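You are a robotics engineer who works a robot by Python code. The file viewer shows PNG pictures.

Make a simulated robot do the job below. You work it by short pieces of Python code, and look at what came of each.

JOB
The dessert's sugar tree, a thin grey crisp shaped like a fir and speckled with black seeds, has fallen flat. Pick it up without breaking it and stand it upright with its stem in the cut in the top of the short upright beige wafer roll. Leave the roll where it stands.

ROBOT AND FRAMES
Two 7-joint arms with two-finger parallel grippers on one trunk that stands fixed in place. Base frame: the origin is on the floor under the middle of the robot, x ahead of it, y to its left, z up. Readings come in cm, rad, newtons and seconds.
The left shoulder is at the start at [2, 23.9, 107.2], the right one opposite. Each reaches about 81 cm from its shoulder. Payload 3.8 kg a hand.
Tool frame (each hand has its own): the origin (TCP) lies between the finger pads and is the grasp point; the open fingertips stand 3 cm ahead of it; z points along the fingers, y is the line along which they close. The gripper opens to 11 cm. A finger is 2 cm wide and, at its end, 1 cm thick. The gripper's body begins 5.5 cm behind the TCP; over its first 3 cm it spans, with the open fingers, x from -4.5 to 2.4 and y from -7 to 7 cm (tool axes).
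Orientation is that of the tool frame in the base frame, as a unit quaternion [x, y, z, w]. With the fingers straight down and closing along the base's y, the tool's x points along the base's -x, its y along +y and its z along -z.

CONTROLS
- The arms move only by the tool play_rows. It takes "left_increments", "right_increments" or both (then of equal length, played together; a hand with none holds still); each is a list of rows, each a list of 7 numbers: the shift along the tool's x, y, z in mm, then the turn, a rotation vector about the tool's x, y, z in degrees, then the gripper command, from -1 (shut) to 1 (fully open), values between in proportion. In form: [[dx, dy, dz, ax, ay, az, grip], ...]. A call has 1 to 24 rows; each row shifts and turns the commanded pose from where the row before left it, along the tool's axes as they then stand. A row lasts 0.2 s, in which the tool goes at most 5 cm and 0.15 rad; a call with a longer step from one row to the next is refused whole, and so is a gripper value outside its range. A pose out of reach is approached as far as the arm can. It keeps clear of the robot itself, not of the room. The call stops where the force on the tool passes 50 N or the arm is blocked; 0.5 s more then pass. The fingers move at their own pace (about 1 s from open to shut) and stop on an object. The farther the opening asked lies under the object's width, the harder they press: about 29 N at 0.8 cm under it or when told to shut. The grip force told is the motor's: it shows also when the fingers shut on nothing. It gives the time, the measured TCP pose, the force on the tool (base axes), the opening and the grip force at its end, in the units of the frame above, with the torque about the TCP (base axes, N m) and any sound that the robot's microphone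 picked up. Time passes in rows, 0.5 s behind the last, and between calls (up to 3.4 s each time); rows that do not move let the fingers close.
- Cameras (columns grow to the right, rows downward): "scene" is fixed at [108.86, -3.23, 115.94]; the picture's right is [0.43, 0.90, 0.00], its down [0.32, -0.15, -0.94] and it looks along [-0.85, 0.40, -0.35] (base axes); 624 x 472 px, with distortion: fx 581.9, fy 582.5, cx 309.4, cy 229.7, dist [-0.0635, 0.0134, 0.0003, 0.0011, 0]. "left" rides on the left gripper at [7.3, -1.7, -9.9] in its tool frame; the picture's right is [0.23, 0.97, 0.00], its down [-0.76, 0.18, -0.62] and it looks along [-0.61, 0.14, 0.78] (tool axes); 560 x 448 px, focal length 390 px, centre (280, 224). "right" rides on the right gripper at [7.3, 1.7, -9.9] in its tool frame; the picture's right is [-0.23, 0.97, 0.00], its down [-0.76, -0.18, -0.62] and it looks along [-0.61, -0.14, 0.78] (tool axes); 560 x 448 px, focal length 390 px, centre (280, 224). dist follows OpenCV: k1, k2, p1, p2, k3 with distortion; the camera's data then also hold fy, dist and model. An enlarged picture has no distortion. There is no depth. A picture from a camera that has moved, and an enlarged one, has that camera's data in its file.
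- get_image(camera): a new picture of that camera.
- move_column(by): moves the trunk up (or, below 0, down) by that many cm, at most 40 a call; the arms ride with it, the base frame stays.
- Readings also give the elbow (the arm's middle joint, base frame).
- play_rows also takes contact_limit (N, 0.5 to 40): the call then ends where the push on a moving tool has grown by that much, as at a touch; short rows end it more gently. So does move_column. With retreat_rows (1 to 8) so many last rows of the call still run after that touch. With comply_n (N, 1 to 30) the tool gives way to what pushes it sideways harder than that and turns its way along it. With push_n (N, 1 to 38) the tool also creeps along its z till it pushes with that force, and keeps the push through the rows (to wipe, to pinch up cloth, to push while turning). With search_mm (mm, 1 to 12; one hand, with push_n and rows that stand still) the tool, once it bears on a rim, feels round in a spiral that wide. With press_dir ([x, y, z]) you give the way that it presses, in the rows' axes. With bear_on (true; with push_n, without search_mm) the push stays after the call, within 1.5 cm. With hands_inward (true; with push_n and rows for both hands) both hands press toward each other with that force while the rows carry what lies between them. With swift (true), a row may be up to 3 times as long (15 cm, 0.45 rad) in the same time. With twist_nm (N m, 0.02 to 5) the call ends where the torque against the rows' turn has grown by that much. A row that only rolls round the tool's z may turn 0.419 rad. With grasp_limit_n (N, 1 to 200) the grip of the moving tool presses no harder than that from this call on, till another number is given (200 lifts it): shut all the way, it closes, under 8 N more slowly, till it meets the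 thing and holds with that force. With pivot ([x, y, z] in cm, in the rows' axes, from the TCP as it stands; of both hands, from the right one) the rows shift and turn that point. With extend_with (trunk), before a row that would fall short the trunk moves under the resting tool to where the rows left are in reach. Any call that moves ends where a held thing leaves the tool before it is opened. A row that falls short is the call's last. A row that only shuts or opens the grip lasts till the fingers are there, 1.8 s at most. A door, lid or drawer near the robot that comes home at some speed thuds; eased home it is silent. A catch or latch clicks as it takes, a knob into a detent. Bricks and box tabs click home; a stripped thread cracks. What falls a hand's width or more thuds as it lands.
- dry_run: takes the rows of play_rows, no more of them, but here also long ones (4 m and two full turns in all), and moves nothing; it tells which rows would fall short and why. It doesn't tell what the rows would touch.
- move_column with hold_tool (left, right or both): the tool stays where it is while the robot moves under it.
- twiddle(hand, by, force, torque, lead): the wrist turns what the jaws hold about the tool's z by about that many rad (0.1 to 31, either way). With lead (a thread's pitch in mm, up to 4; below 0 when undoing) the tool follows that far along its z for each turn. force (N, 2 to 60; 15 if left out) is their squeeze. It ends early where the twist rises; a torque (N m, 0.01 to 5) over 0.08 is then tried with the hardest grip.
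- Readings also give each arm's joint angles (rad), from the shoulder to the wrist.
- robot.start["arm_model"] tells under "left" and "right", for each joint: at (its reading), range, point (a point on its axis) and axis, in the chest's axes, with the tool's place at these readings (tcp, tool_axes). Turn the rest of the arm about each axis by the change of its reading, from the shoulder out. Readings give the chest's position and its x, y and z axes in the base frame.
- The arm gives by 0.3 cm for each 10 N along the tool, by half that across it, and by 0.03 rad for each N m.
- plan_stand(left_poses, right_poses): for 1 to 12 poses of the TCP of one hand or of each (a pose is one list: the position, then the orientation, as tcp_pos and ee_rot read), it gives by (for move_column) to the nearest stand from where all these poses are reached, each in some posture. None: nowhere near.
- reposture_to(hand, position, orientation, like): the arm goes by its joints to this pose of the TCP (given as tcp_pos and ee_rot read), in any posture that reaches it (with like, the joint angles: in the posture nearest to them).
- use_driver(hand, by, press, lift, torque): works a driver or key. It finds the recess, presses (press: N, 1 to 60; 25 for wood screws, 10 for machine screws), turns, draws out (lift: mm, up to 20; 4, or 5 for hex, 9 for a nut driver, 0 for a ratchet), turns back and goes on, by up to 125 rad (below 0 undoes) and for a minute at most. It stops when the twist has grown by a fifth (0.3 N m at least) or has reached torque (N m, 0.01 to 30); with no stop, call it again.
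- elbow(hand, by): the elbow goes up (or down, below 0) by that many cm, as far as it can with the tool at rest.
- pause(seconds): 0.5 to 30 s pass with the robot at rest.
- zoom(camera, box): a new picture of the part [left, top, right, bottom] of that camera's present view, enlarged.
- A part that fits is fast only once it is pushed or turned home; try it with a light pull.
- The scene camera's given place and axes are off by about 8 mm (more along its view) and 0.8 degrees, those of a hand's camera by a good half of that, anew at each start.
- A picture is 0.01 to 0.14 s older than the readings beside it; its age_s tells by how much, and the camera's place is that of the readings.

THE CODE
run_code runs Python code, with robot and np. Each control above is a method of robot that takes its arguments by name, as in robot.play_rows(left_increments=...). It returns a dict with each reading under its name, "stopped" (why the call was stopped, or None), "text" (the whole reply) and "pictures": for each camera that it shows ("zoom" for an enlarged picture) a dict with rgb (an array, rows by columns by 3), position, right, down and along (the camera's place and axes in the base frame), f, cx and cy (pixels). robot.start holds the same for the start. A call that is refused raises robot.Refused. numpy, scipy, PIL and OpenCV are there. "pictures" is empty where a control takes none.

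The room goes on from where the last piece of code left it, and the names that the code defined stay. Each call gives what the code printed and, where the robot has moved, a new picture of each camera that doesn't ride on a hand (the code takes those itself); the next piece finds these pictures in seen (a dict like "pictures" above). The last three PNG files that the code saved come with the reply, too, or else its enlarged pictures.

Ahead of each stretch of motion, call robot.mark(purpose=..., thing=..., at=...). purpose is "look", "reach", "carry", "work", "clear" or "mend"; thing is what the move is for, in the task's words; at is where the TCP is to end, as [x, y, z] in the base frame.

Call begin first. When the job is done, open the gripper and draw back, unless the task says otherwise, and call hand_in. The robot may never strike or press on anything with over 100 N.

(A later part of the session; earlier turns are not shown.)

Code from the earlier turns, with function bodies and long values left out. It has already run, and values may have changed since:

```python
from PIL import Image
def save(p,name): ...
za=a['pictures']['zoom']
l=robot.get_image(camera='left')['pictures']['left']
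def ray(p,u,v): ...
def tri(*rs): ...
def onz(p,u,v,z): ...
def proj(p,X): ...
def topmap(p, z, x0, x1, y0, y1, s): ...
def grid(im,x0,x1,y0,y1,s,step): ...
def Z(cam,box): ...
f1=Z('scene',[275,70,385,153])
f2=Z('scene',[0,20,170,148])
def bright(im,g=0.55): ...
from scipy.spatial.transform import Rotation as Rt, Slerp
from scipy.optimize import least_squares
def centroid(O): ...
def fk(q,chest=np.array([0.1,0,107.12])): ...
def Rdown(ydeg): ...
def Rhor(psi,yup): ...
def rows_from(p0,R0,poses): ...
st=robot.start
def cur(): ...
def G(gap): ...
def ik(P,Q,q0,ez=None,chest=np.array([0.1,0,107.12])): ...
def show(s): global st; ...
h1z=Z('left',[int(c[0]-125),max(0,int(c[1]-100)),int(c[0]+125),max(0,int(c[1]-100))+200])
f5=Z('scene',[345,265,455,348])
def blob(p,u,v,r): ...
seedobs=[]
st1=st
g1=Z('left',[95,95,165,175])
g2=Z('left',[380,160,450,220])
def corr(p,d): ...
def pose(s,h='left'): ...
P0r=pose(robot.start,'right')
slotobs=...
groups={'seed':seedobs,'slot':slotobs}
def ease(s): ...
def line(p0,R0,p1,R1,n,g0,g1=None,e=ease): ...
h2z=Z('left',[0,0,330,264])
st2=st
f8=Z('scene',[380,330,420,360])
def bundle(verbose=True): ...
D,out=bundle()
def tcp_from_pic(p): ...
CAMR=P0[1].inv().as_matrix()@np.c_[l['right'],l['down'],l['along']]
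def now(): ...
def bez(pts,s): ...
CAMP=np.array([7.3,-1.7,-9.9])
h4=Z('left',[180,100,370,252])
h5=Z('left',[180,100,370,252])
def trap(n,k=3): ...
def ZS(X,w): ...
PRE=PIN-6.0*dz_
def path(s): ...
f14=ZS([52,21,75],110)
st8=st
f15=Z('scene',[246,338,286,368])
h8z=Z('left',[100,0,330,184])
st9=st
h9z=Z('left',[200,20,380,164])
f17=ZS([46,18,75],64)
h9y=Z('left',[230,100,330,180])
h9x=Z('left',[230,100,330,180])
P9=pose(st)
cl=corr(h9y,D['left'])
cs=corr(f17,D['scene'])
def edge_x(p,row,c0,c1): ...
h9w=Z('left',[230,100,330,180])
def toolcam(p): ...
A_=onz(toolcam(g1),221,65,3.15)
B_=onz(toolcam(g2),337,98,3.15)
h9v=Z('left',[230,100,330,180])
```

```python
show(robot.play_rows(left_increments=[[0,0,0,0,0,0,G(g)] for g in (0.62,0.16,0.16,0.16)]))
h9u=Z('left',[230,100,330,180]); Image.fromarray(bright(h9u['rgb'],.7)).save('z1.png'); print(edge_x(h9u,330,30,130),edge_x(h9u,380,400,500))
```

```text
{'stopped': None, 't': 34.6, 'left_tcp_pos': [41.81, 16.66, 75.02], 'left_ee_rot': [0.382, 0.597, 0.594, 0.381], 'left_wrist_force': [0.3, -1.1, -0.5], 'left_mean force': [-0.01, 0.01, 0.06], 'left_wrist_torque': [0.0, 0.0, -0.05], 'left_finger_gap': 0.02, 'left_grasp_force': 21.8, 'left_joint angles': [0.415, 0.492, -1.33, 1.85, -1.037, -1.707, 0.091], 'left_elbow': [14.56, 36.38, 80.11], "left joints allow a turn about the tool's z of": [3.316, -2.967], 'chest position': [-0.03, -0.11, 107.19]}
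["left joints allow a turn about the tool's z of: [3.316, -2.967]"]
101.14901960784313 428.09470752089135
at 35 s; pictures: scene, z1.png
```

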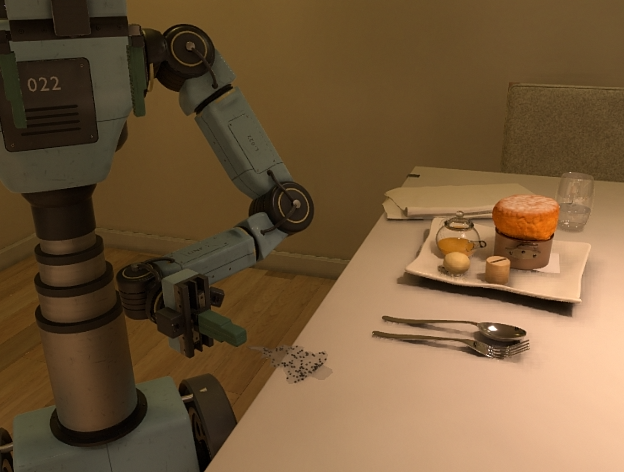

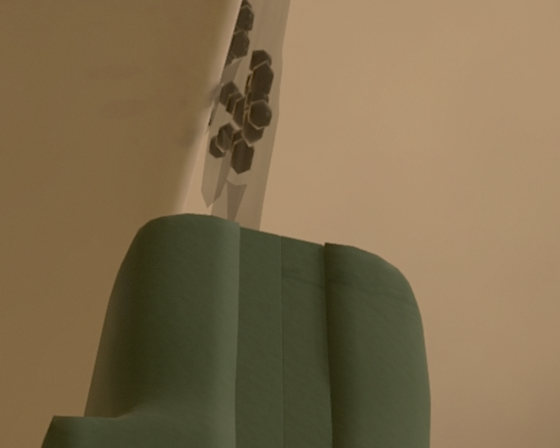

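```python
def Amat(p): return np.c_[p['right'],p['down'],p['along']]
states={'0':(pose(robot.start),l),'1':(pose(st1),h1z),'2':(pose(st2),h2z),'4':((np.array([61.65,23.59,78.07]),Rt.from_quat([-0.443,0.896,0.002,0])),h4),'8':(pose(st8),h8z),'9':(pose(st9),h9y)}
CAMR=Rt.from_matrix([Q.inv().as_matrix()@Amat(p_) for (P,Q),p_ in states.values()]).mean().as_matrix()
print(np.mean([Q.inv().apply(p_['position']-P) for (P,Q),p_ in states.values()],0),np.std([Q.inv().apply(p_['position']-P) for (P,Q),p_ in states.values()],0))
def avgpose(k):
    (P,Q),p_=states[k]; P2_,Q2_=tcp_from_pic(p_); return (P+P2_)/2,Rt.concatenate([Q,Q2_]).mean()
def mkcam(p,P,Q,d):
    q=dict(p); q['position']=P+Q.apply(CAMP); q['right'],q['down'],q['along']=(Q.as_matrix()@CAMR).T; return corr(q,d)
tobs=[(g1,277,76,1,-5.55),(g1,276,342,-1,-5.55),(g2,276,87,1,5.55),(g2,128,371,-1,5.55),(h4,137,87,1,-2.05),(h4,446,158,1,2.05),(h4,404,281,-1,2.05),(h9y,240,225,1,-.275),(h9y,320,244,1,.275),(h9u,282,235,1,0)]
sobs=[(f1,150,411,'0',-1,-5.55),(f1,472,356,'0',1,5.55),(f1,506,368,'0',-1,5.55),(f2,106,394,'r',-1,-5.55),(f2,490,346,'r',1,5.55),(f2,504,359,'r',-1,5.55),(f5,328,145,'1',-1,5.55),(f8,336,320,'2',-1,4.55),(f17,232,229,'9',-1,0),(f17,339,172,'9',1,0)]
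def conv(o,k): return [((k if c=='left' else c),p_,u,v) for c,p_,u,v in o if c!='right']
seedsA=[conv(o,'1') for o in seedobs]
seedsB=[conv(o,'2') for i,o in enumerate(groups['seed'][len(seedobs):]) if i!=7]
s8=[((384,161),(128,166)),((260,269),(287,271)),((249,247),(267,271)),((233,211),(236,299)),((306,158),(138,249)),((331,341),(395,173)),((339,303),(350,174)),((376,361),(416,130)),((411,241),(258,119)),((412,259),(283,115)),((458,251),(265,69)),((440,262),(284,86)),((333,200),(203,208)),((201,172),(181,344))]
seedsC=[[('scene',f14,*a_),('8',h8z,*b_)] for a_,b_ in s8]
grp={'seed':seedsA+seedsB,'seedC':seedsC,'slot':[conv(o,'0') for o in slotobs],'spur':[[('scene',f17,476,399),('9',h9y,206,205),('8',h8z,269,338)]]}
def bundle2(verbose=False):
    ks=list(states); AV={k:avgpose(k) for k in ks}; AV['r']=P0r; ks=ks+['r']
    def cams(x):
        S={k:(AV[k][0]+x[14+6*i:17+6*i],Rt.from_rotvec(x[17+6*i:20+6*i])*AV[k][1]) for i,k in enumerate(ks)}
        base={k:mkcam(l,*S[k],x[6:12]) for k in ks}; base['scene']=corr(za,x[:6]); base['tool']=mkcam(l,np.zeros(3),Rt.identity(),x[6:12])
        return S,(lambda k,p_:{**base[k],'f':p_['f'],'cx':p_['cx']-.5,'cy':p_['cy']-.5,'rgb':p_['rgb']})
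    x0=[*D['scene'],*D['left'],1,3.05,*np.zeros(6*len(ks))]; n0=len(x0); S,cam=cams(np.array(x0))
    for n in grp:
        X=np.array([tri(*[ray(cam(k,p_),u,v) for k,p_,u,v in o])[0] for o in grp[n]]); x0+=[X[:,2].mean(),*X[:,:2].ravel()]
    def pts(x):
        k=n0;out={}
        for n in grp:
            m=len(grp[n]); out[n]=np.c_[x[k+1:k+1+2*m].reshape(m,2),np.full(m,x[k])];k+=1+2*m
        return out
    def e1(q,u,v,X,s): return list((proj(q,X)-[u,v])/q['f']*((X-q['position'])@q['along'])/s)
    def f(x):
        S,cam=cams(x);out=pts(x)
        e=[*(x[:3]/[.6,.6,1]),*(x[3:6]/.011),*(x[6:9]/.35),*(x[9:12]/.007),(x[12]-1)/.1,(x[13]-3)/.1,*(x[14:n0]/np.tile([.05]*3+[.002]*3,len(ks)))]
        for p_,u,v,sx,y in tobs: e+=e1(cam('tool',p_),u,v,np.array([sx*x[12],y,x[13]]),.025)
        for p_,u,v,k,sx,y in sobs: e+=e1(cam('scene',p_),u,v,S[k][0]+S[k][1].apply([sx*x[12],y,x[13]]),.035)
        for n in grp:
            for o,X in zip(grp[n],out[n]):
                for k,p_,u,v in o: e+=e1(cam(k,p_),u,v,X,.04 if n.startswith('seed') else .025)
        return np.array(e)
    s=least_squares(f,x0,x_scale='jac',loss='soft_l1',f_scale=1.5);x=s.x
    print('rms',np.sqrt((s.fun**2).mean()),'max',abs(s.fun).max(),x[12:14],'scene',x[:3],np.degrees(x[3:6]),'left',x[6:9],np.degrees(x[9:12]))
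    if verbose: print(s.fun.round(1))
    return x,*cams(x),pts(x)
xb,S,cam,out=bundle2(True); print({n:v[0] for n,v in out.items()},out['slot'],{k:v[0] for k,v in S.items()})
zt=out['seedC'][0,2]
B=(45,56,16,27,66)
Image.fromarray(np.hstack([grid(bright(topmap(cam('8',h8z),zt-.15,*B),.6),*B,1),grid(bright(topmap(cam('scene',f14),zt-.15,*B),.6),*B,1)])).save('z3.png')
for nm,u,v,z in (('right vertex top',1153/2,204/2,zt-.03),('left vertex bottom',720/2,865/2,zt-.23),('spur bottom',468/2,652/2,zt-.23),('edge',930/2,925/2,zt-.23),('edge',1245/2,475/2,zt-.23)):
    X=onz(cam('scene',f15),u,v,z);print(nm,X,X[0]+X[1])
```

```text
[ 7.35 -1.77 -9.82] [0.08 0.07 0.05]
rms 1.007285250162044 max 9.988794637035467 [0.99 3.09] scene [ 0.87 -0.05  1.55] [-0.39 -0.08  0.8 ] left [ 0.15  0.16 -0.56] [ 0.06  0.31 -0.41]
[  1.5  -0.1   1.5  -0.6  -0.1   1.3   0.4   0.4  -1.6   0.1   0.8  -1.
  -0.1   0.9   0.   -0.5  -0.5   0.3  -0.1  -0.3  -0.3   0.5  -0.3  -0.2
   0.5  -0.1   0.6  -0.4   0.2  -0.1  -0.1  -0.   -0.   -0.    0.    0.
  -0.    0.   -0.5   1.1  -0.4   0.5   0.3   0.4   0.3  -1.1   0.9  -0.
  -0.2  -0.9  -0.    0.3   0.2   0.5   0.2   0.2   0.4  -0.1   0.4   0.1
   0.7   0.1  -0.2   1.   -0.    0.6   0.3  -0.7  -0.8  -1.8   0.3   0.2
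   0.   -0.2  -0.3  -0.2   1.3  -0.6  -0.7  -0.1   0.    0.2  -0.2  -0.5
   1.3   2.3  -1.2  -0.6  -1.5   0.3  -0.2   0.   -0.7   1.1  -1.   -0.4
   0.1  -0.1  -0.   -0.   -0.    0.1   0.1   0.   -0.    0.1   0.    0.
   0.1  -0.   -0.   -0.1  -0.1  -0.3  -0.2   0.1   0.    0.4   0.2  -0.
   0.    0.    0.   -0.1   0.    1.1   0.6  -0.1  -0.    0.2   0.1   0.
   0.    0.    0.   -0.   -0.    0.    0.    0.   -0.    0.1   0.    0.
   0.6  -0.7  -0.3  -0.6   0.5  -0.3  -0.2  -0.5  -0.   -0.1  -0.1   0.
   0.    0.1   0.1  -0.1  -0.2  -0.1  -0.1   0.2  -0.   -0.2  -0.1   0.1
  -0.1   0.1   0.1   0.1  -0.1   0.2   0.1   0.1   0.   -0.   -0.   -0.1
   0.4  -0.8  -0.4  -0.4   0.2  -0.2  -0.1  -0.2   0.2   0.6  -0.3   0.3
  -2.8 -10.    0.6  -3.4   1.6  -5.3   1.8   1.2   0.2   0.5  -0.2   0.2
   0.5   0.6  -0.2   0.5  -0.   -0.3   0.2  -0.    0.2   0.2  -0.1   0.2
  -0.1  -0.1   0.1  -0.1   0.    0.7  -0.4   0.1  -0.1   0.2  -0.1  -0.1
  -0.1   0.1  -0.1  -0.1  -0.1   0.2  -0.1  -0.1   0.3   0.2  -0.1   0.3
   0.6   0.7  -0.2   0.6  -0.1   0.2   0.1   0.    0.2  -0.1  -0.1  -0.2
  -0.2  -0.2   0.1   0.4   0.1   0.1  -0.   -0.2   0.3  -0.4  -0.2   7.6
  -0.7  -1.4]
{'seed': array([60.57, 28.72, 74.94]), 'seedC': array([49.57, 23.67, 74.88]), 'slot': array([47.68, 56.45, 79.15]), 'spur': array([50.06, 18.58, 74.88])} [[47.68 56.45 79.15]
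 [48.11 56.44 79.15]
 [47.68 59.51 79.15]
 [48.11 59.51 79.15]] {'0': array([27.34, 40.16, 99.01]), '1': array([59.02, 30.83, 85.98]), '2': array([59.46, 31.12, 78.22]), '4': array([61.64, 23.52, 78.02]), '8': array([47.75, 20.58, 87.37]), '9': array([41.85, 16.61, 74.99]), 'r': array([ 42.  ,   2.63, 107.58])}
right vertex top [48.2  22.41 74.85] 70.60765870532137
left vertex bottom [51.62 19.04 74.65] 70.6655824983255
spur bottom [49.75 18.68 74.65] 68.43130048841151
edge [52.38 19.64 74.65] 72.02695408891705
edge [49.99 22.05 74.65] 72.0438550759213
at 35 s; pictures: z3.png
```

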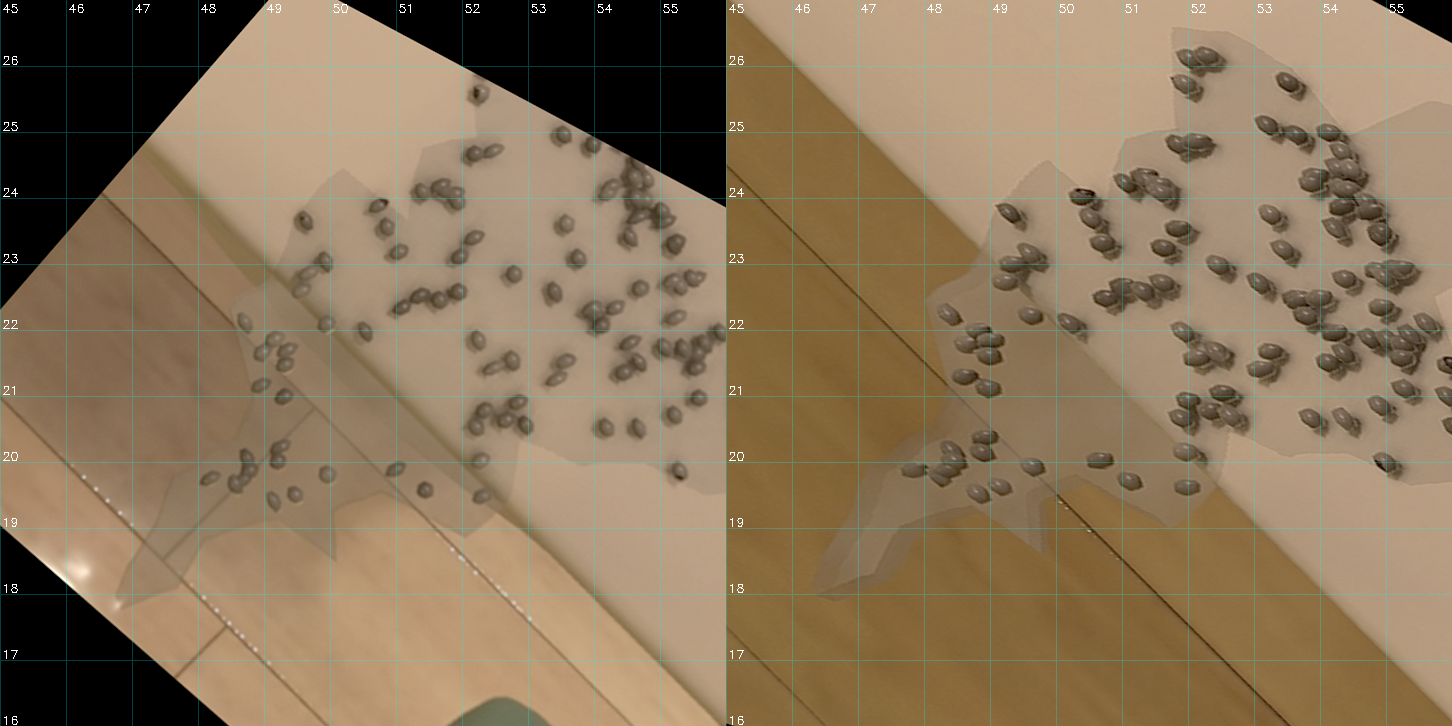

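```python
grp['seed']=seedsA+[o for i,o in enumerate(seedsB) if i not in (5,6)]; del grp['spur']
xb,S,cam,out=bundle2(); print({n:v[0] for n,v in out.items()},out['slot'])
def Redge(psi):
    z=np.array([np.cos(np.radians(psi)),np.sin(np.radians(psi)),0]);x=np.array([0,0,-1.]);return Rt.from_matrix(np.c_[x,np.cross(z,x),z])
def Rfin(t):
    z=np.array([0,np.sin(np.radians(t)),-np.cos(np.radians(t))]);x=np.array([-1.,0,0]);return Rt.from_matrix(np.c_[x,np.cross(z,x),z])
n45=np.array([1,1,0])/2**.5
GP=np.array([48.65,19.03,74.95]); GPRE=GP-2.2*n45
q=np.array(st['left_joint angles'])
seq=[(GPRE,Redge(45),0),(GP,Redge(45),0),(GP+[1,1,4],Redge(45)*Rt.from_euler('y',20,degrees=True),0),([54,26,88],Redge(45)*Rt.from_euler('y',90,degrees=True),0),([47.9,55,92.5],Rfin(16),0),([47.9,55,87.5],Rfin(16),0)]
for P,Q,g in seq:
    q,e,pts=ik(np.array(P),Q,q);print(q,round(e,2),pts[3],pts[5],Q.apply([0,0,1]))
print(robot.dry_run(left_increments=rows_from(*cur(),seq))['text'])
```

```text
rms 0.8881885268658984 max 9.939778750426148 [0.99 3.07] scene [ 0.8  -0.01  1.57] [-0.36 -0.03  0.81] left [ 0.08  0.23 -0.56] [ 0.3   0.57 -0.3 ]
{'seed': array([60.55, 28.72, 74.93]), 'seedC': array([49.65, 23.62, 74.96]), 'slot': array([47.59, 56.55, 79.1 ])} [[47.59 56.55 79.1 ]
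 [48.02 56.55 79.1 ]
 [47.58 59.62 79.1 ]
 [48.01 59.62 79.1 ]]
[ 0.39  0.2  -1.01  1.51 -1.14 -1.75  1.58] 0.0 [15.61 27.7  77.95] [33.66  4.04 74.95] [0.71 0.71 0.  ]
[ 0.41  0.22 -0.99  1.49 -1.11 -1.71  1.6 ] 0.0 [16.21 28.45 78.34] [35.21  5.6  74.95] [0.71 0.71 0.  ]
[ 0.44  0.23 -0.82  1.75 -0.77 -1.76  1.32] 0.0 [17.46 29.12 79.11] [37.02  7.41 85.45] [ 0.66  0.66 -0.34]
[ 1.13 -0.37  0.75  1.24 -0.93 -1.98  0.22] 2.29 [30.89 14.06 96.04] [ 55.89  26.89 106.27] [ 0.  0. -1.]
[ 1.1   0.15  0.69  1.31 -0.87 -1.98 -1.02] 0.0 [31.29 30.64 94.86] [ 47.9   49.77 110.76] [ 0.    0.28 -0.96]
[ 1.01  0.13  0.73  1.32 -0.83 -1.89 -0.99] 0.0 [30.19 29.87 92.17] [ 47.9   49.77 105.76] [ 0.    0.28 -0.96]
every row is in reach
at 35 s; pictures: scene
```

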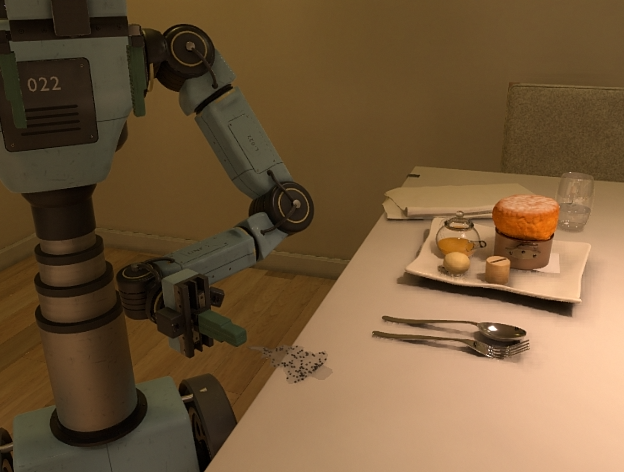

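```python
robot.mark(purpose='reach',thing='sugar tree',at=list(map(float,GP)))
p,R=S['9']; sl=Slerp([0,1],Rt.concatenate([R,Redge(45)]))
poses=[(bez([p,p+[0.7,-0.7,0],GPRE-3.5*n45,GPRE],s),sl(min(s,1)),G(6.3)) for s in trap(15)]
rows=rows_from(p,R,poses); print(np.linalg.norm(np.array(rows)[:,3:6],axis=1).max())
show(robot.play_rows(left_increments=rows))
st10=st
h10=robot.get_image(camera='left')['pictures']['left']
h10z=Z('left',[150,50,400,250]); Image.fromarray(bright(h10z['rgb'],.7)).save('z1.png'); print(tcp_from_pic(h10)[0],tcp_from_pic(h10)[1].as_matrix().round(3).tolist())
f18=ZS([50,20.5,75],110); Image.fromarray(bright(f18['rgb'],.7)).save('z2.png')
```

```text
7.640012239109792
{'stopped': None, 't': 37.9, 'left_tcp_pos': [47.05, 17.64, 75.1], 'left_ee_rot': [-0.271, 0.653, 0.272, 0.653], 'left_wrist_force': [0.2, -0.4, -0.5], 'left_wrist_torque': [0.0, -0.02, -0.01], 'left_finger_gap': 6.32, 'left_grasp_force': 0.0, 'left_joint angles': [0.377, 0.19, -0.995, 1.508, -1.155, -1.731, 1.574], 'left_elbow': [15.36, 27.87, 77.97], "left joints allow a turn about the tool's z of": [4.712, -1.396], 'chest position': [-0.02, -0.11, 107.16]}
["left joints allow a turn about the tool's z of: [4.712, -1.396]"]
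[47.19 17.61 75.03] [[0.002, -0.708, 0.706], [0.003, 0.706, 0.708], [-1.0, 0.001, 0.004]]
at 38 s; pictures: scene, z1.png, z2.png
```

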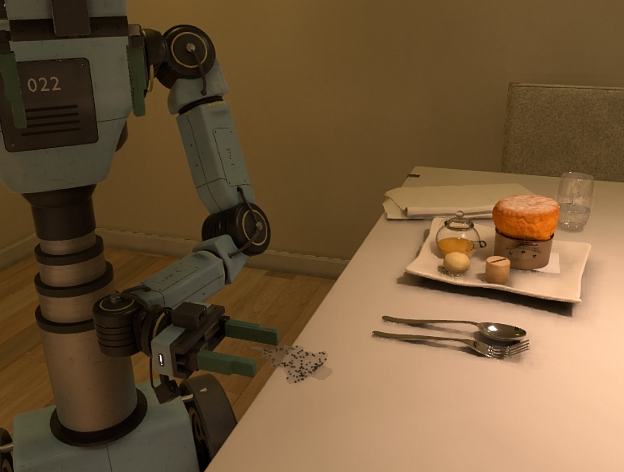

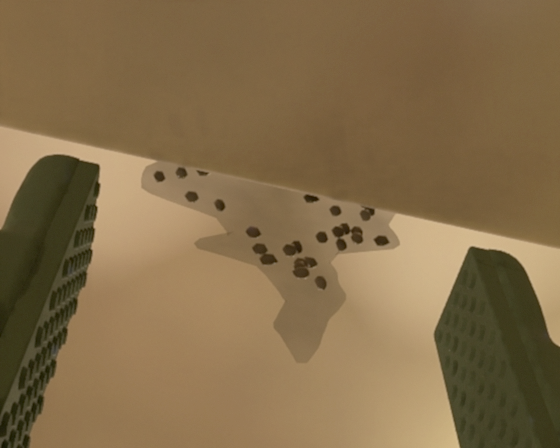

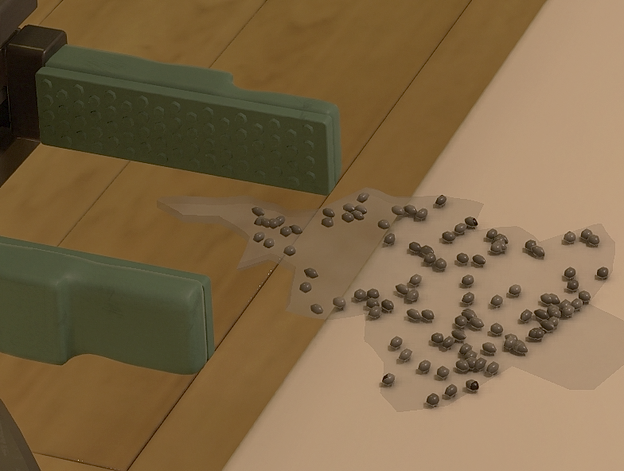

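```python
states['10']=(pose(st10),h10z)
s8=[((384,161),(128,166),None),((260,269),(315,254),(159,176)),((249,247),(287,271),(191,196)),((254,233),(267,271),(220,205)),((233,211),(236,299),(253,232)),((306,158),(138,249),(381,240)),((331,341),(395,173),None),((339,303),(350,174),None),((376,361),(416,130),None),((411,241),(258,119),None),((412,259),(283,115),None),((458,251),(265,69),None),((440,262),(284,86),None),((201,172),(181,344),(321,283)),((283,264),(303,236),(181,172))]
grp['seedC']=[[('scene',f14,*a_),('8',h8z,*b_)]+([('10',h10z,*c_)] if c_ else []) for a_,b_,c_ in s8]
tobs+=[(h10z,100,164,1,-3.2),(h10z,471,247,1,3.2),(h10z,434,335,-1,3.2)]
sobs+=[(f18,329,195,'10',1,3.2),(f18,327,124,'10',-1,3.2),(f18,211,277,'10',-1,-3.2),(f18,214,353,'10',1,-3.2)]
xb,S,cam,out=bundle2(); print({n:v[0] for n,v in out.items()},out['slot'],S['10'][0])
zt=out['seedC'][0,2]; P,Q=S['10']
def tool(X): return Q.inv().apply(np.array(X)-P)
for nm,k,p_,u,v,z in (('R vertex','scene',f15,1153/2,204/2,zt-.02),('L vertex','scene',f15,720/2,865/2,zt-.22),('edge','scene',f15,930/2,925/2,zt-.22),('edge','scene',f15,1245/2,475/2,zt-.22),('R vertex','8',h8z,127,254,zt-.1),('R2','8',h8z,137,217,zt-.1),('L vertex','8',h8z,323,280,zt-.1),('L2','8',h8z,328,247,zt-.1),('R vertex','10',h10z,400,241,zt-.22),('R2','10',h10z,391,221,zt-.15),('L vertex','10',h10z,141,187,zt-.02),('L2','10',h10z,145,168,zt-.22)):
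    X=onz(cam(k,p_),u,v,z);print(nm,k,X,tool(X))
B=(45,56,16,27,66)
Image.fromarray(np.hstack([grid(bright(topmap(cam('10',h10z),zt-.12,*B),.8),*B,1),grid(bright(topmap(cam('8',h8z),zt-.12,*B),.6),*B,1)])).save('z3.png')
```

```text
rms 0.4582109815438754 max 2.2477599459183235 [0.98 3.01] scene [ 0.83 -0.13  1.56] [-0.4  -0.06  0.78] left [ 0.06  0.26 -0.58] [ 0.3   0.62 -0.27]
{'seed': array([60.55, 28.73, 75.  ]), 'seedC': array([49.65, 23.62, 75.04]), 'slot': array([47.57, 56.55, 79.16])} [[47.57 56.55 79.16]
 [48.   56.54 79.16]
 [47.57 59.61 79.16]
 [47.99 59.61 79.16]] [47.1  17.58 75.05]
R vertex scene [48.33 22.35 75.02] [0.05 2.5  4.25]
L vertex scene [51.74 19.   74.82] [ 0.24 -2.29  4.28]
edge scene [52.5  19.59 74.82] [ 0.24 -2.4   5.24]
edge scene [50.12 22.   74.82] [0.24 0.98 5.26]
R vertex 8 [48.49 22.14 74.94] [0.12 2.23 4.21]
R2 8 [49.18 22.65 74.94] [0.13 2.11 5.05]
L vertex 8 [52.19 18.78 74.94] [ 0.12 -2.76  4.44]
L2 8 [52.75 19.38 74.94] [ 0.12 -2.73  5.26]
R vertex 10 [48.36 22.08 74.82] [0.24 2.29 4.08]
R2 10 [49.05 22.68 74.89] [0.18 2.22 4.98]
L vertex 10 [52.05 18.85 75.02] [ 0.04 -2.6   4.39]
L2 10 [52.33 19.13 74.82] [ 0.24 -2.61  4.79]
at 38 s; pictures: z3.png
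```

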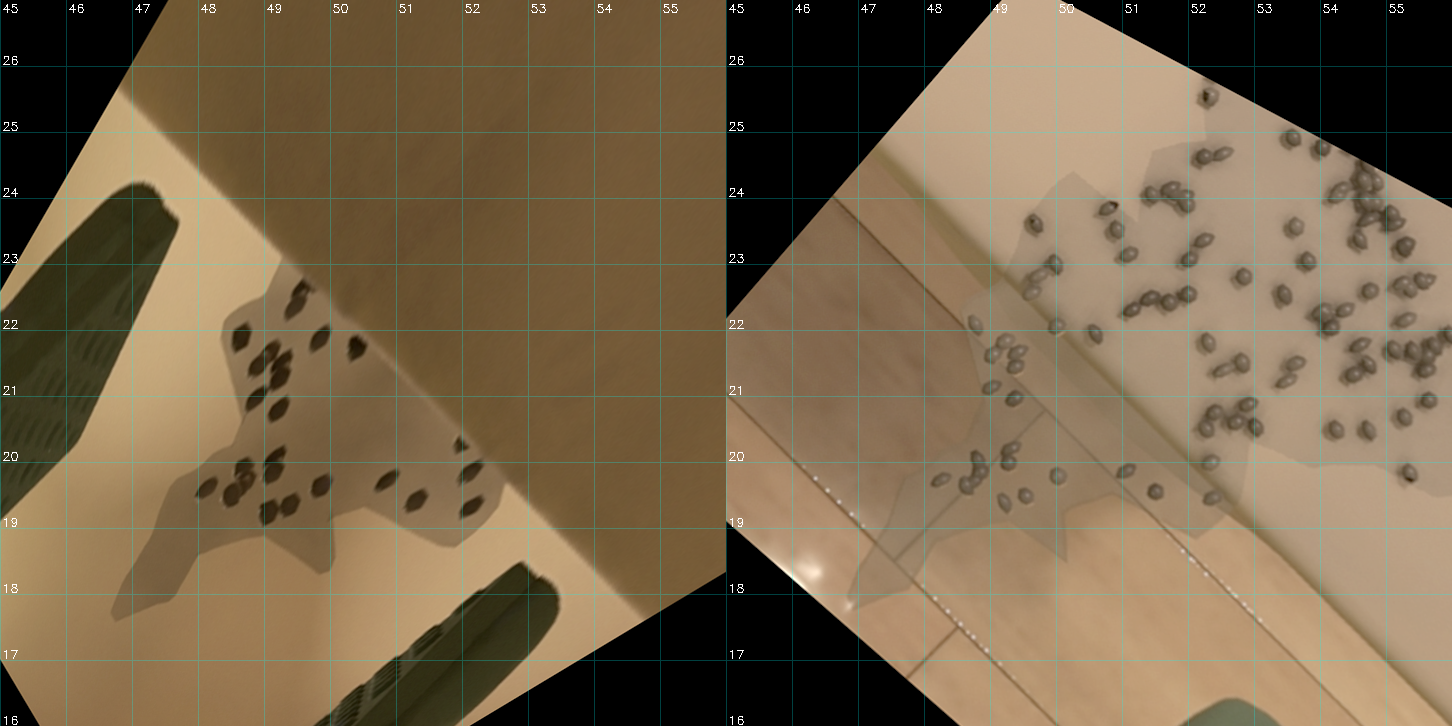

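```python
ds=np.diff(np.r_[0,trap(7,2)])
show(robot.play_rows(left_increments=[[1.0*d,-1.9*d,20.5*d,0,0,0,G(5.6) if i>2 else G(6.3)] for i,d in enumerate(map(float,ds))],contact_limit=3.5))
h11=Z('left',[160,100,390,284]); Image.fromarray(bright(h11['rgb'],.7)).save('z1.png'); print(tcp_from_pic(h11)[0])
f19=ZS([50.5,21,75],80); Image.fromarray(bright(f19['rgb'],.7)).save('z2.png')
def toolmap(p_,x,y0,y1,z0,z1,s):
    c=cam('tool',p_); A=np.array([[0,1,0],[0,0,1],[1,0,0]])
    q=dict(c); 
    for k in ('position','right','down','along'): q[k]=A@c[k]
    return grid(bright(topmap(q,x,y0,y1,z0,z1,s),.7),y0,y1,z0,z1,s,1)
Image.fromarray(toolmap(h11,0,-5,5,-3,5,90)).save('z3.png')
```

```text
{'stopped': None, 't': 39.6, 'left_tcp_pos': [48.76, 18.9, 75.05], 'left_ee_rot': [-0.269, 0.654, 0.271, 0.653], 'left_wrist_force': [0.3, 0.0, 0.2], 'left_wrist_torque': [0.03, -0.01, -0.01], 'left_finger_gap': 5.62, 'left_grasp_force': 0.1, 'left_joint angles': [0.396, 0.204, -0.969, 1.48, -1.131, -1.689, 1.587], 'left_elbow': [15.87, 28.2, 78.03], "left joints allow a turn about the tool's z of": [4.887, -1.396], 'chest position': [-0.03, -0.1, 107.16]}
["left joints allow a turn about the tool's z of: [4.887, -1.396]"]
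[48.75 18.97 75.08]
at 40 s; pictures: scene, z1.png, z2.png, z3.png
```

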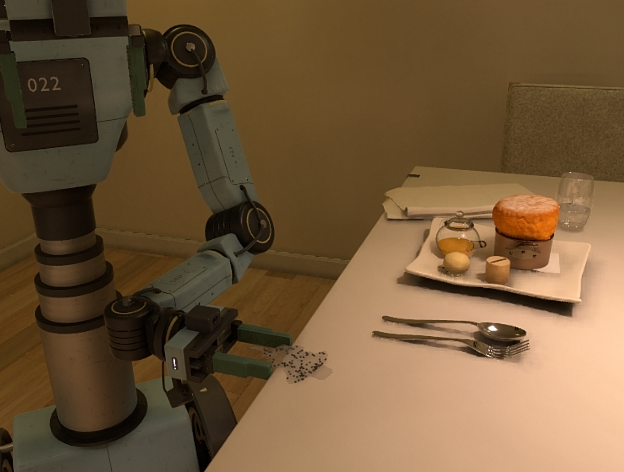

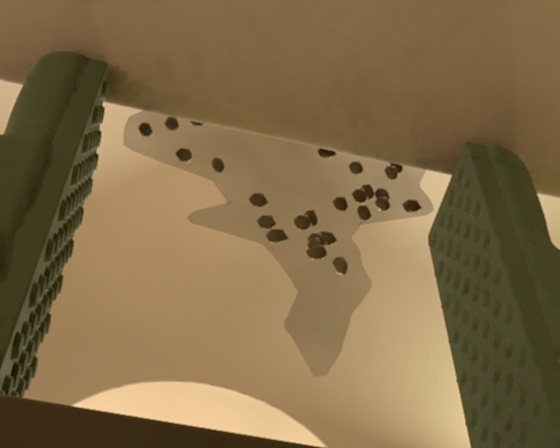

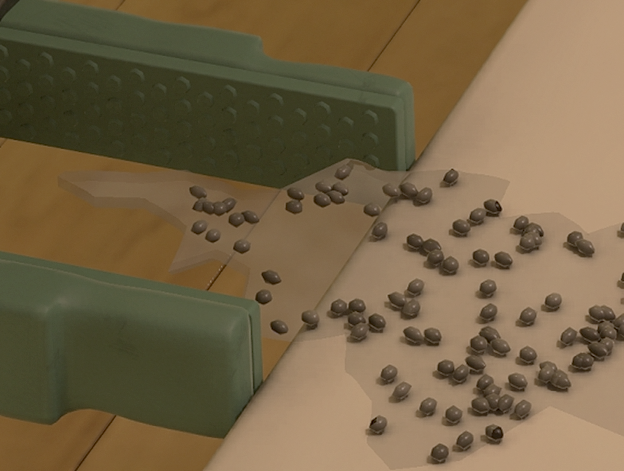

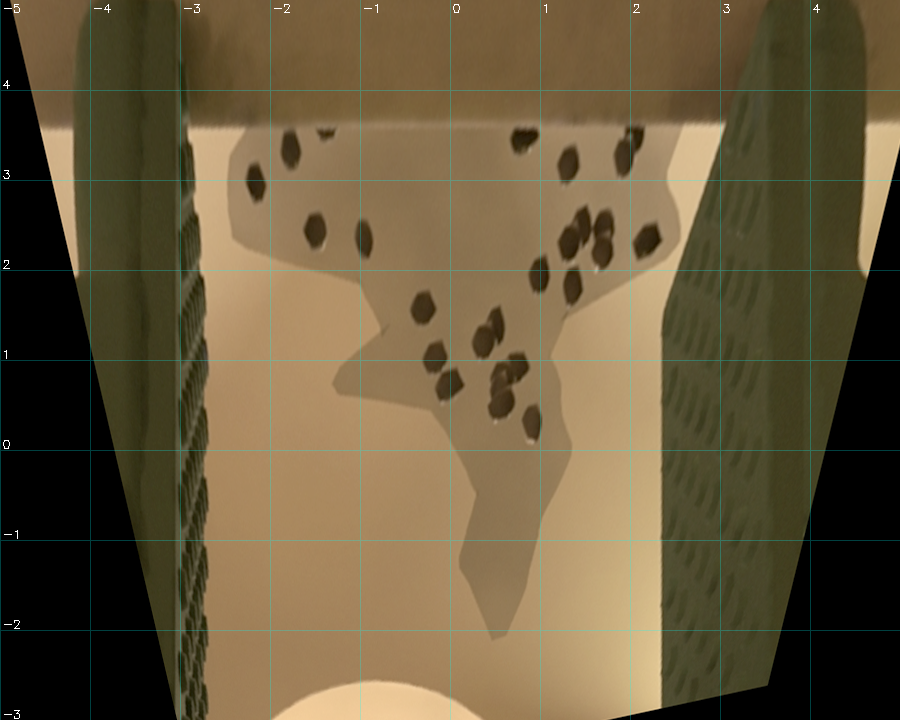

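```python
show(robot.play_rows(left_increments=[[0,0,0,0,0,0,G(g)] for g in (5.16,4.8,4.8,4.8)],grasp_limit_n=4))
h12=Z('left',[160,100,390,284])
f19=ZS([51.5,22,75],100); Image.fromarray(bright(f19['rgb'],.7)).save('z2.png')
Image.fromarray(toolmap(h12,0,-5,5,-3,5,90)).save('z3.png')
```

```text
{'stopped': None, 't': 40.8, 'left_tcp_pos': [48.82, 18.9, 75.0], 'left_ee_rot': [-0.269, 0.653, 0.272, 0.653], 'left_wrist_force': [0.4, -0.6, 0.2], 'left_mean force': [-0.14, -0.19, 0.0], 'left_wrist_torque': [0.01, -0.02, -0.02], 'left_finger_gap': 5.02, 'left_grasp_force': 4.1, 'left_joint angles': [0.396, 0.204, -0.969, 1.477, -1.131, -1.688, 1.59], 'left_elbow': [15.86, 27.92, 78.53], "left joints allow a turn about the tool's z of": [4.887, -1.396], 'chest position': [-0.03, -0.11, 107.16]}
["left joints allow a turn about the tool's z of: [4.887, -1.396]"]
at 41 s; pictures: scene, z2.png, z3.png
```

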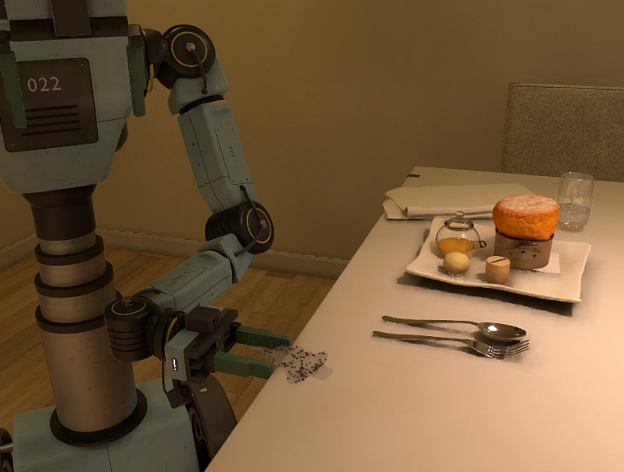

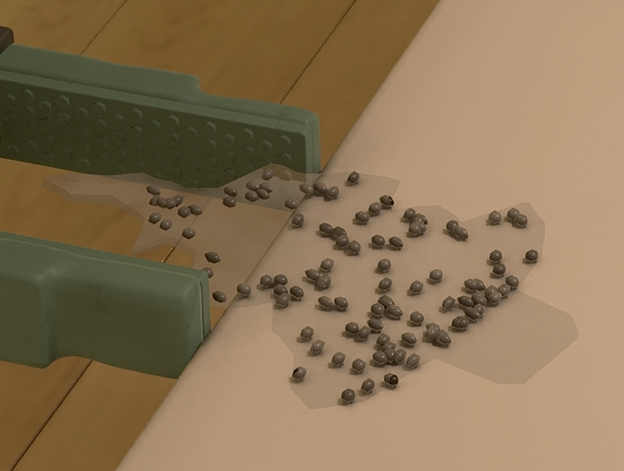

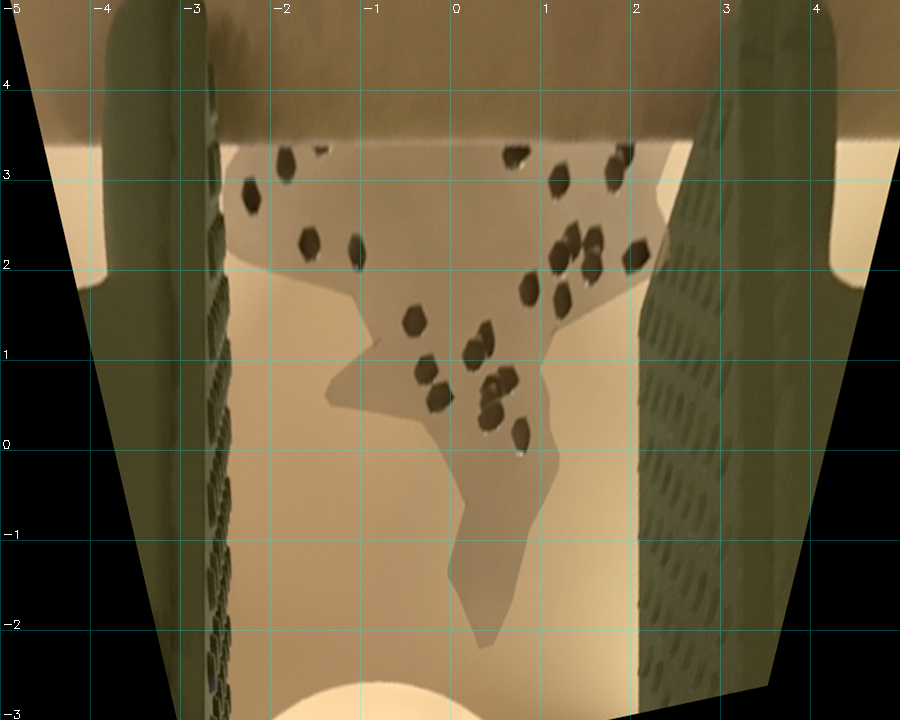

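```python
p,R=np.array([48.8,18.93,75.0]),cur()[1]
ST=np.array([0,-2.1,9.65]); W0=p+R.apply(ST); slC=Slerp([0,1],Rt.concatenate([R,Rfin(20)]))
W1=W0+[-0.3,0.8,1.6]; W2=np.array([47.8,58.05,82.0])
def carry1(s):
    Q=slC(0.25*s); return bez([W0,W0+[-0.25,-0.25,1.2],W1],s)-Q.apply(ST),Q
def carry2(s):
    Q=slC(min(1,0.25+0.75*s/0.85)); return bez([W1,W1+[-2,6,4],W2+[1,-14,2],W2],s)-Q.apply(ST),Q
for s in (0,.1,.2,.3,.4,.6,1):
    P,Q=carry1(s); F=P+Q.apply([[1,-3.5,3],[1,3.5,3]]); print(s,P,F[:,0]+F[:,1],F[:,2],(P+Q.apply([[0,-5,5.6],[0,3,7.9]]))[:,2])
poses1=[(*carry1(s),G(4.8)) for s in trap(9)]; poses2=[(*carry2(s),G(4.8)) for s in np.linspace(0,1,13)[1:]]
print(robot.dry_run(left_increments=rows_from(p,R,poses1+poses2+[(poses2[-1][0]-[0,0,5],Rfin(20),0)]))['text'])
robot.mark(purpose='carry',thing='sugar tree',at=list(map(float,poses2[-1][0]-[0,0,4.6])))
show(robot.play_rows(left_increments=rows_from(p,R,poses1)))
h13=Z('left',[130,30,410,254]); st13=st
f20=ZS([52.5,22.5,78],110); Image.fromarray(bright(f20['rgb'],.7)).save('z2.png')
Image.fromarray(toolmap(h13,0,-7,5,-3,12,60)).save('z3.png')
```

```text
0 [48.8  18.93 75.  ] [71.98 71.97] [73.99 74.02] [74.99 75.02]
0.1 [48.71 18.97 75.6 ] [71.83 71.92] [74.42 74.59] [75.3  75.42]
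0.2 [48.65 19.03 76.18] [71.73 71.91] [74.83 75.15] [75.59 75.8 ]
0.3 [48.6  19.12 76.75] [71.66 71.95] [75.23 75.69] [75.87 76.17]
0.4 [48.57 19.25 77.3 ] [71.64 72.03] [75.61 76.22] [76.13 76.51]
0.6 [48.57 19.58 78.35] [71.71 72.34] [76.34 77.21] [76.61 77.14]
1 [48.78 20.59 80.22] [72.34 73.51] [77.62 78.99] [77.39 78.19]
every row is in reach
{'stopped': None, 't': 42.9, 'left_tcp_pos': [48.63, 20.56, 80.21], 'left_ee_rot': [-0.214, 0.787, 0.266, 0.515], 'left_wrist_force': [-0.2, 0.0, 0.3], 'left_wrist_torque': [-0.05, -0.02, -0.01], 'left_finger_gap': 5.02, 'left_grasp_force': 4.1, 'left_joint angles': [0.421, 0.279, -0.826, 1.841, -0.759, -1.761, 1.073], 'left_elbow': [16.97, 30.62, 79.56], "left joints allow a turn about the tool's z of": [4.538, -2.269], 'chest position': [-0.03, -0.11, 107.22]}
["left joints allow a turn about the tool's z of: [4.538, -2.269]"]
at 43 s; pictures: scene, z2.png, z3.png
```

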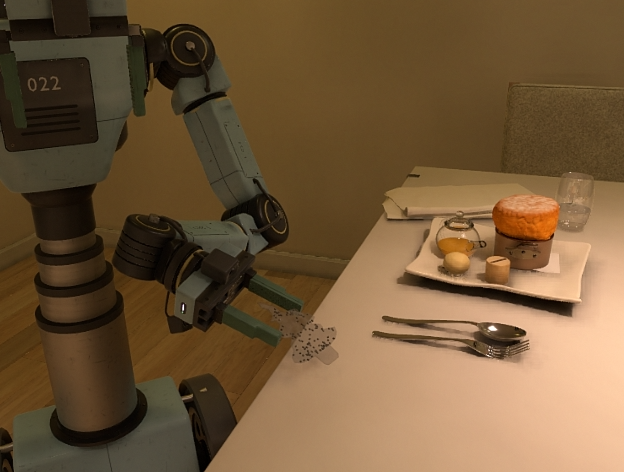

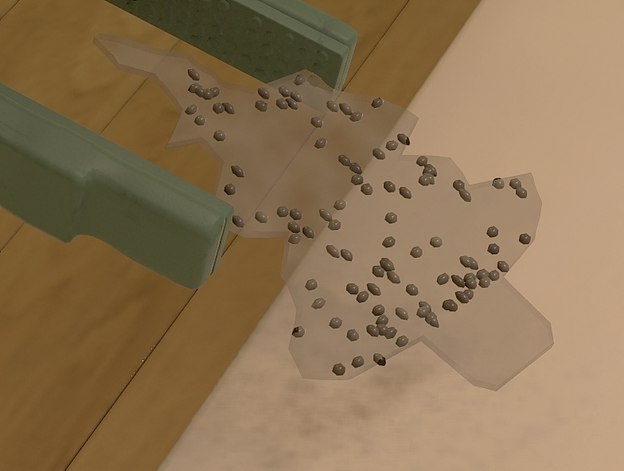

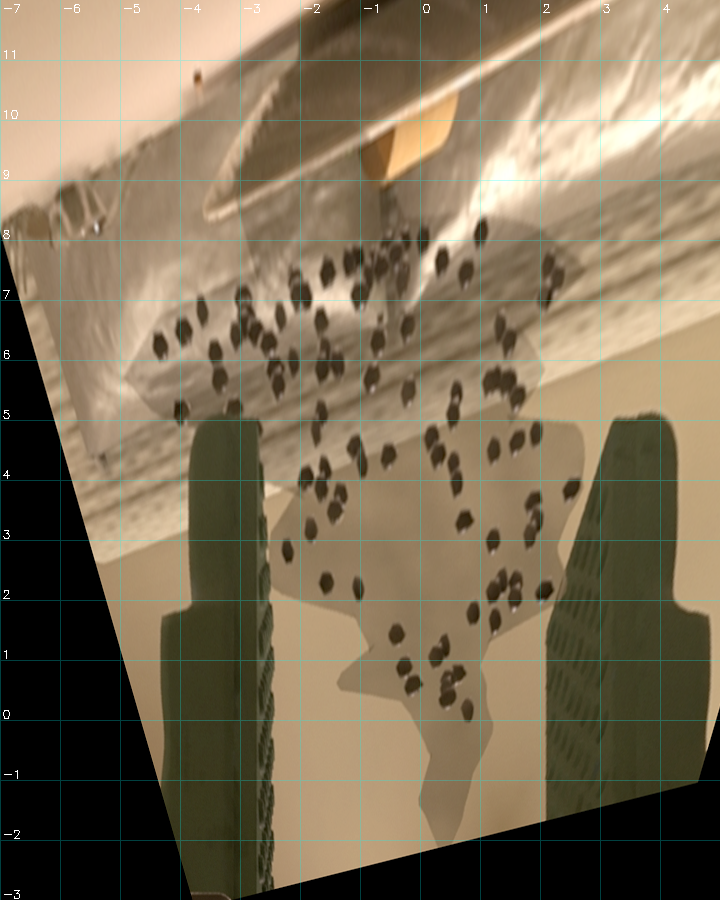

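```python
poses2=[(*carry2(s),G(4.8)) for s in trap(24,5)]
rows=rows_from(*carry1(1),poses2); print(np.linalg.norm(np.array(rows)[:,3:6],axis=1).max(),np.linalg.norm(np.array(rows)[:,:3],axis=1).max())
print(min(np.linalg.norm(P-Q.apply([0,0,19])-[42,9,106]) for P,Q,g in poses2))
dr=robot.dry_run(left_increments=rows)['text']; print(dr)
assert 'every row' in dr
show(robot.play_rows(left_increments=rows)); st14=st
h14f=robot.get_image(camera='left')['pictures']['left']; save(h14f,'z3.png')
h14=Z('left',[160,10,380,186]); Image.fromarray(bright(h14['rgb'],.8)).resize((1120,896),Image.BICUBIC).save('z1.png'); print(tcp_from_pic(h14)[0])
f21=ZS([47.8,58,83],100); Image.fromarray(bright(f21['rgb'],.7)).resize((1248,942),Image.BICUBIC).save('z2.png')
```

```text
4.302381760429548 22.841317833513223
12.722644307219044
every row is in reach
{'stopped': None, 't': 48.0, 'left_tcp_pos': [47.51, 56.83, 91.72], 'left_ee_rot': [-0.003, 0.985, 0.173, 0.001], 'left_wrist_force': [1.0, -0.7, -0.5], 'left_wrist_torque': [0.01, 0.01, 0.03], 'left_finger_gap': 5.02, 'left_grasp_force': 3.5, 'left_joint angles': [1.175, 0.063, 0.873, 1.312, -1.093, -1.777, -1.107], 'left_elbow': [32.24, 28.17, 96.64], "left joints allow a turn about the tool's z of": [2.094, -4.189], 'chest position': [-0.02, -0.09, 107.14]}
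["left joints allow a turn about the tool's z of: [2.094, -4.189]"]
[47.52 56.71 91.76]
at 48 s; pictures: scene, z3.png, z1.png, z2.png
```

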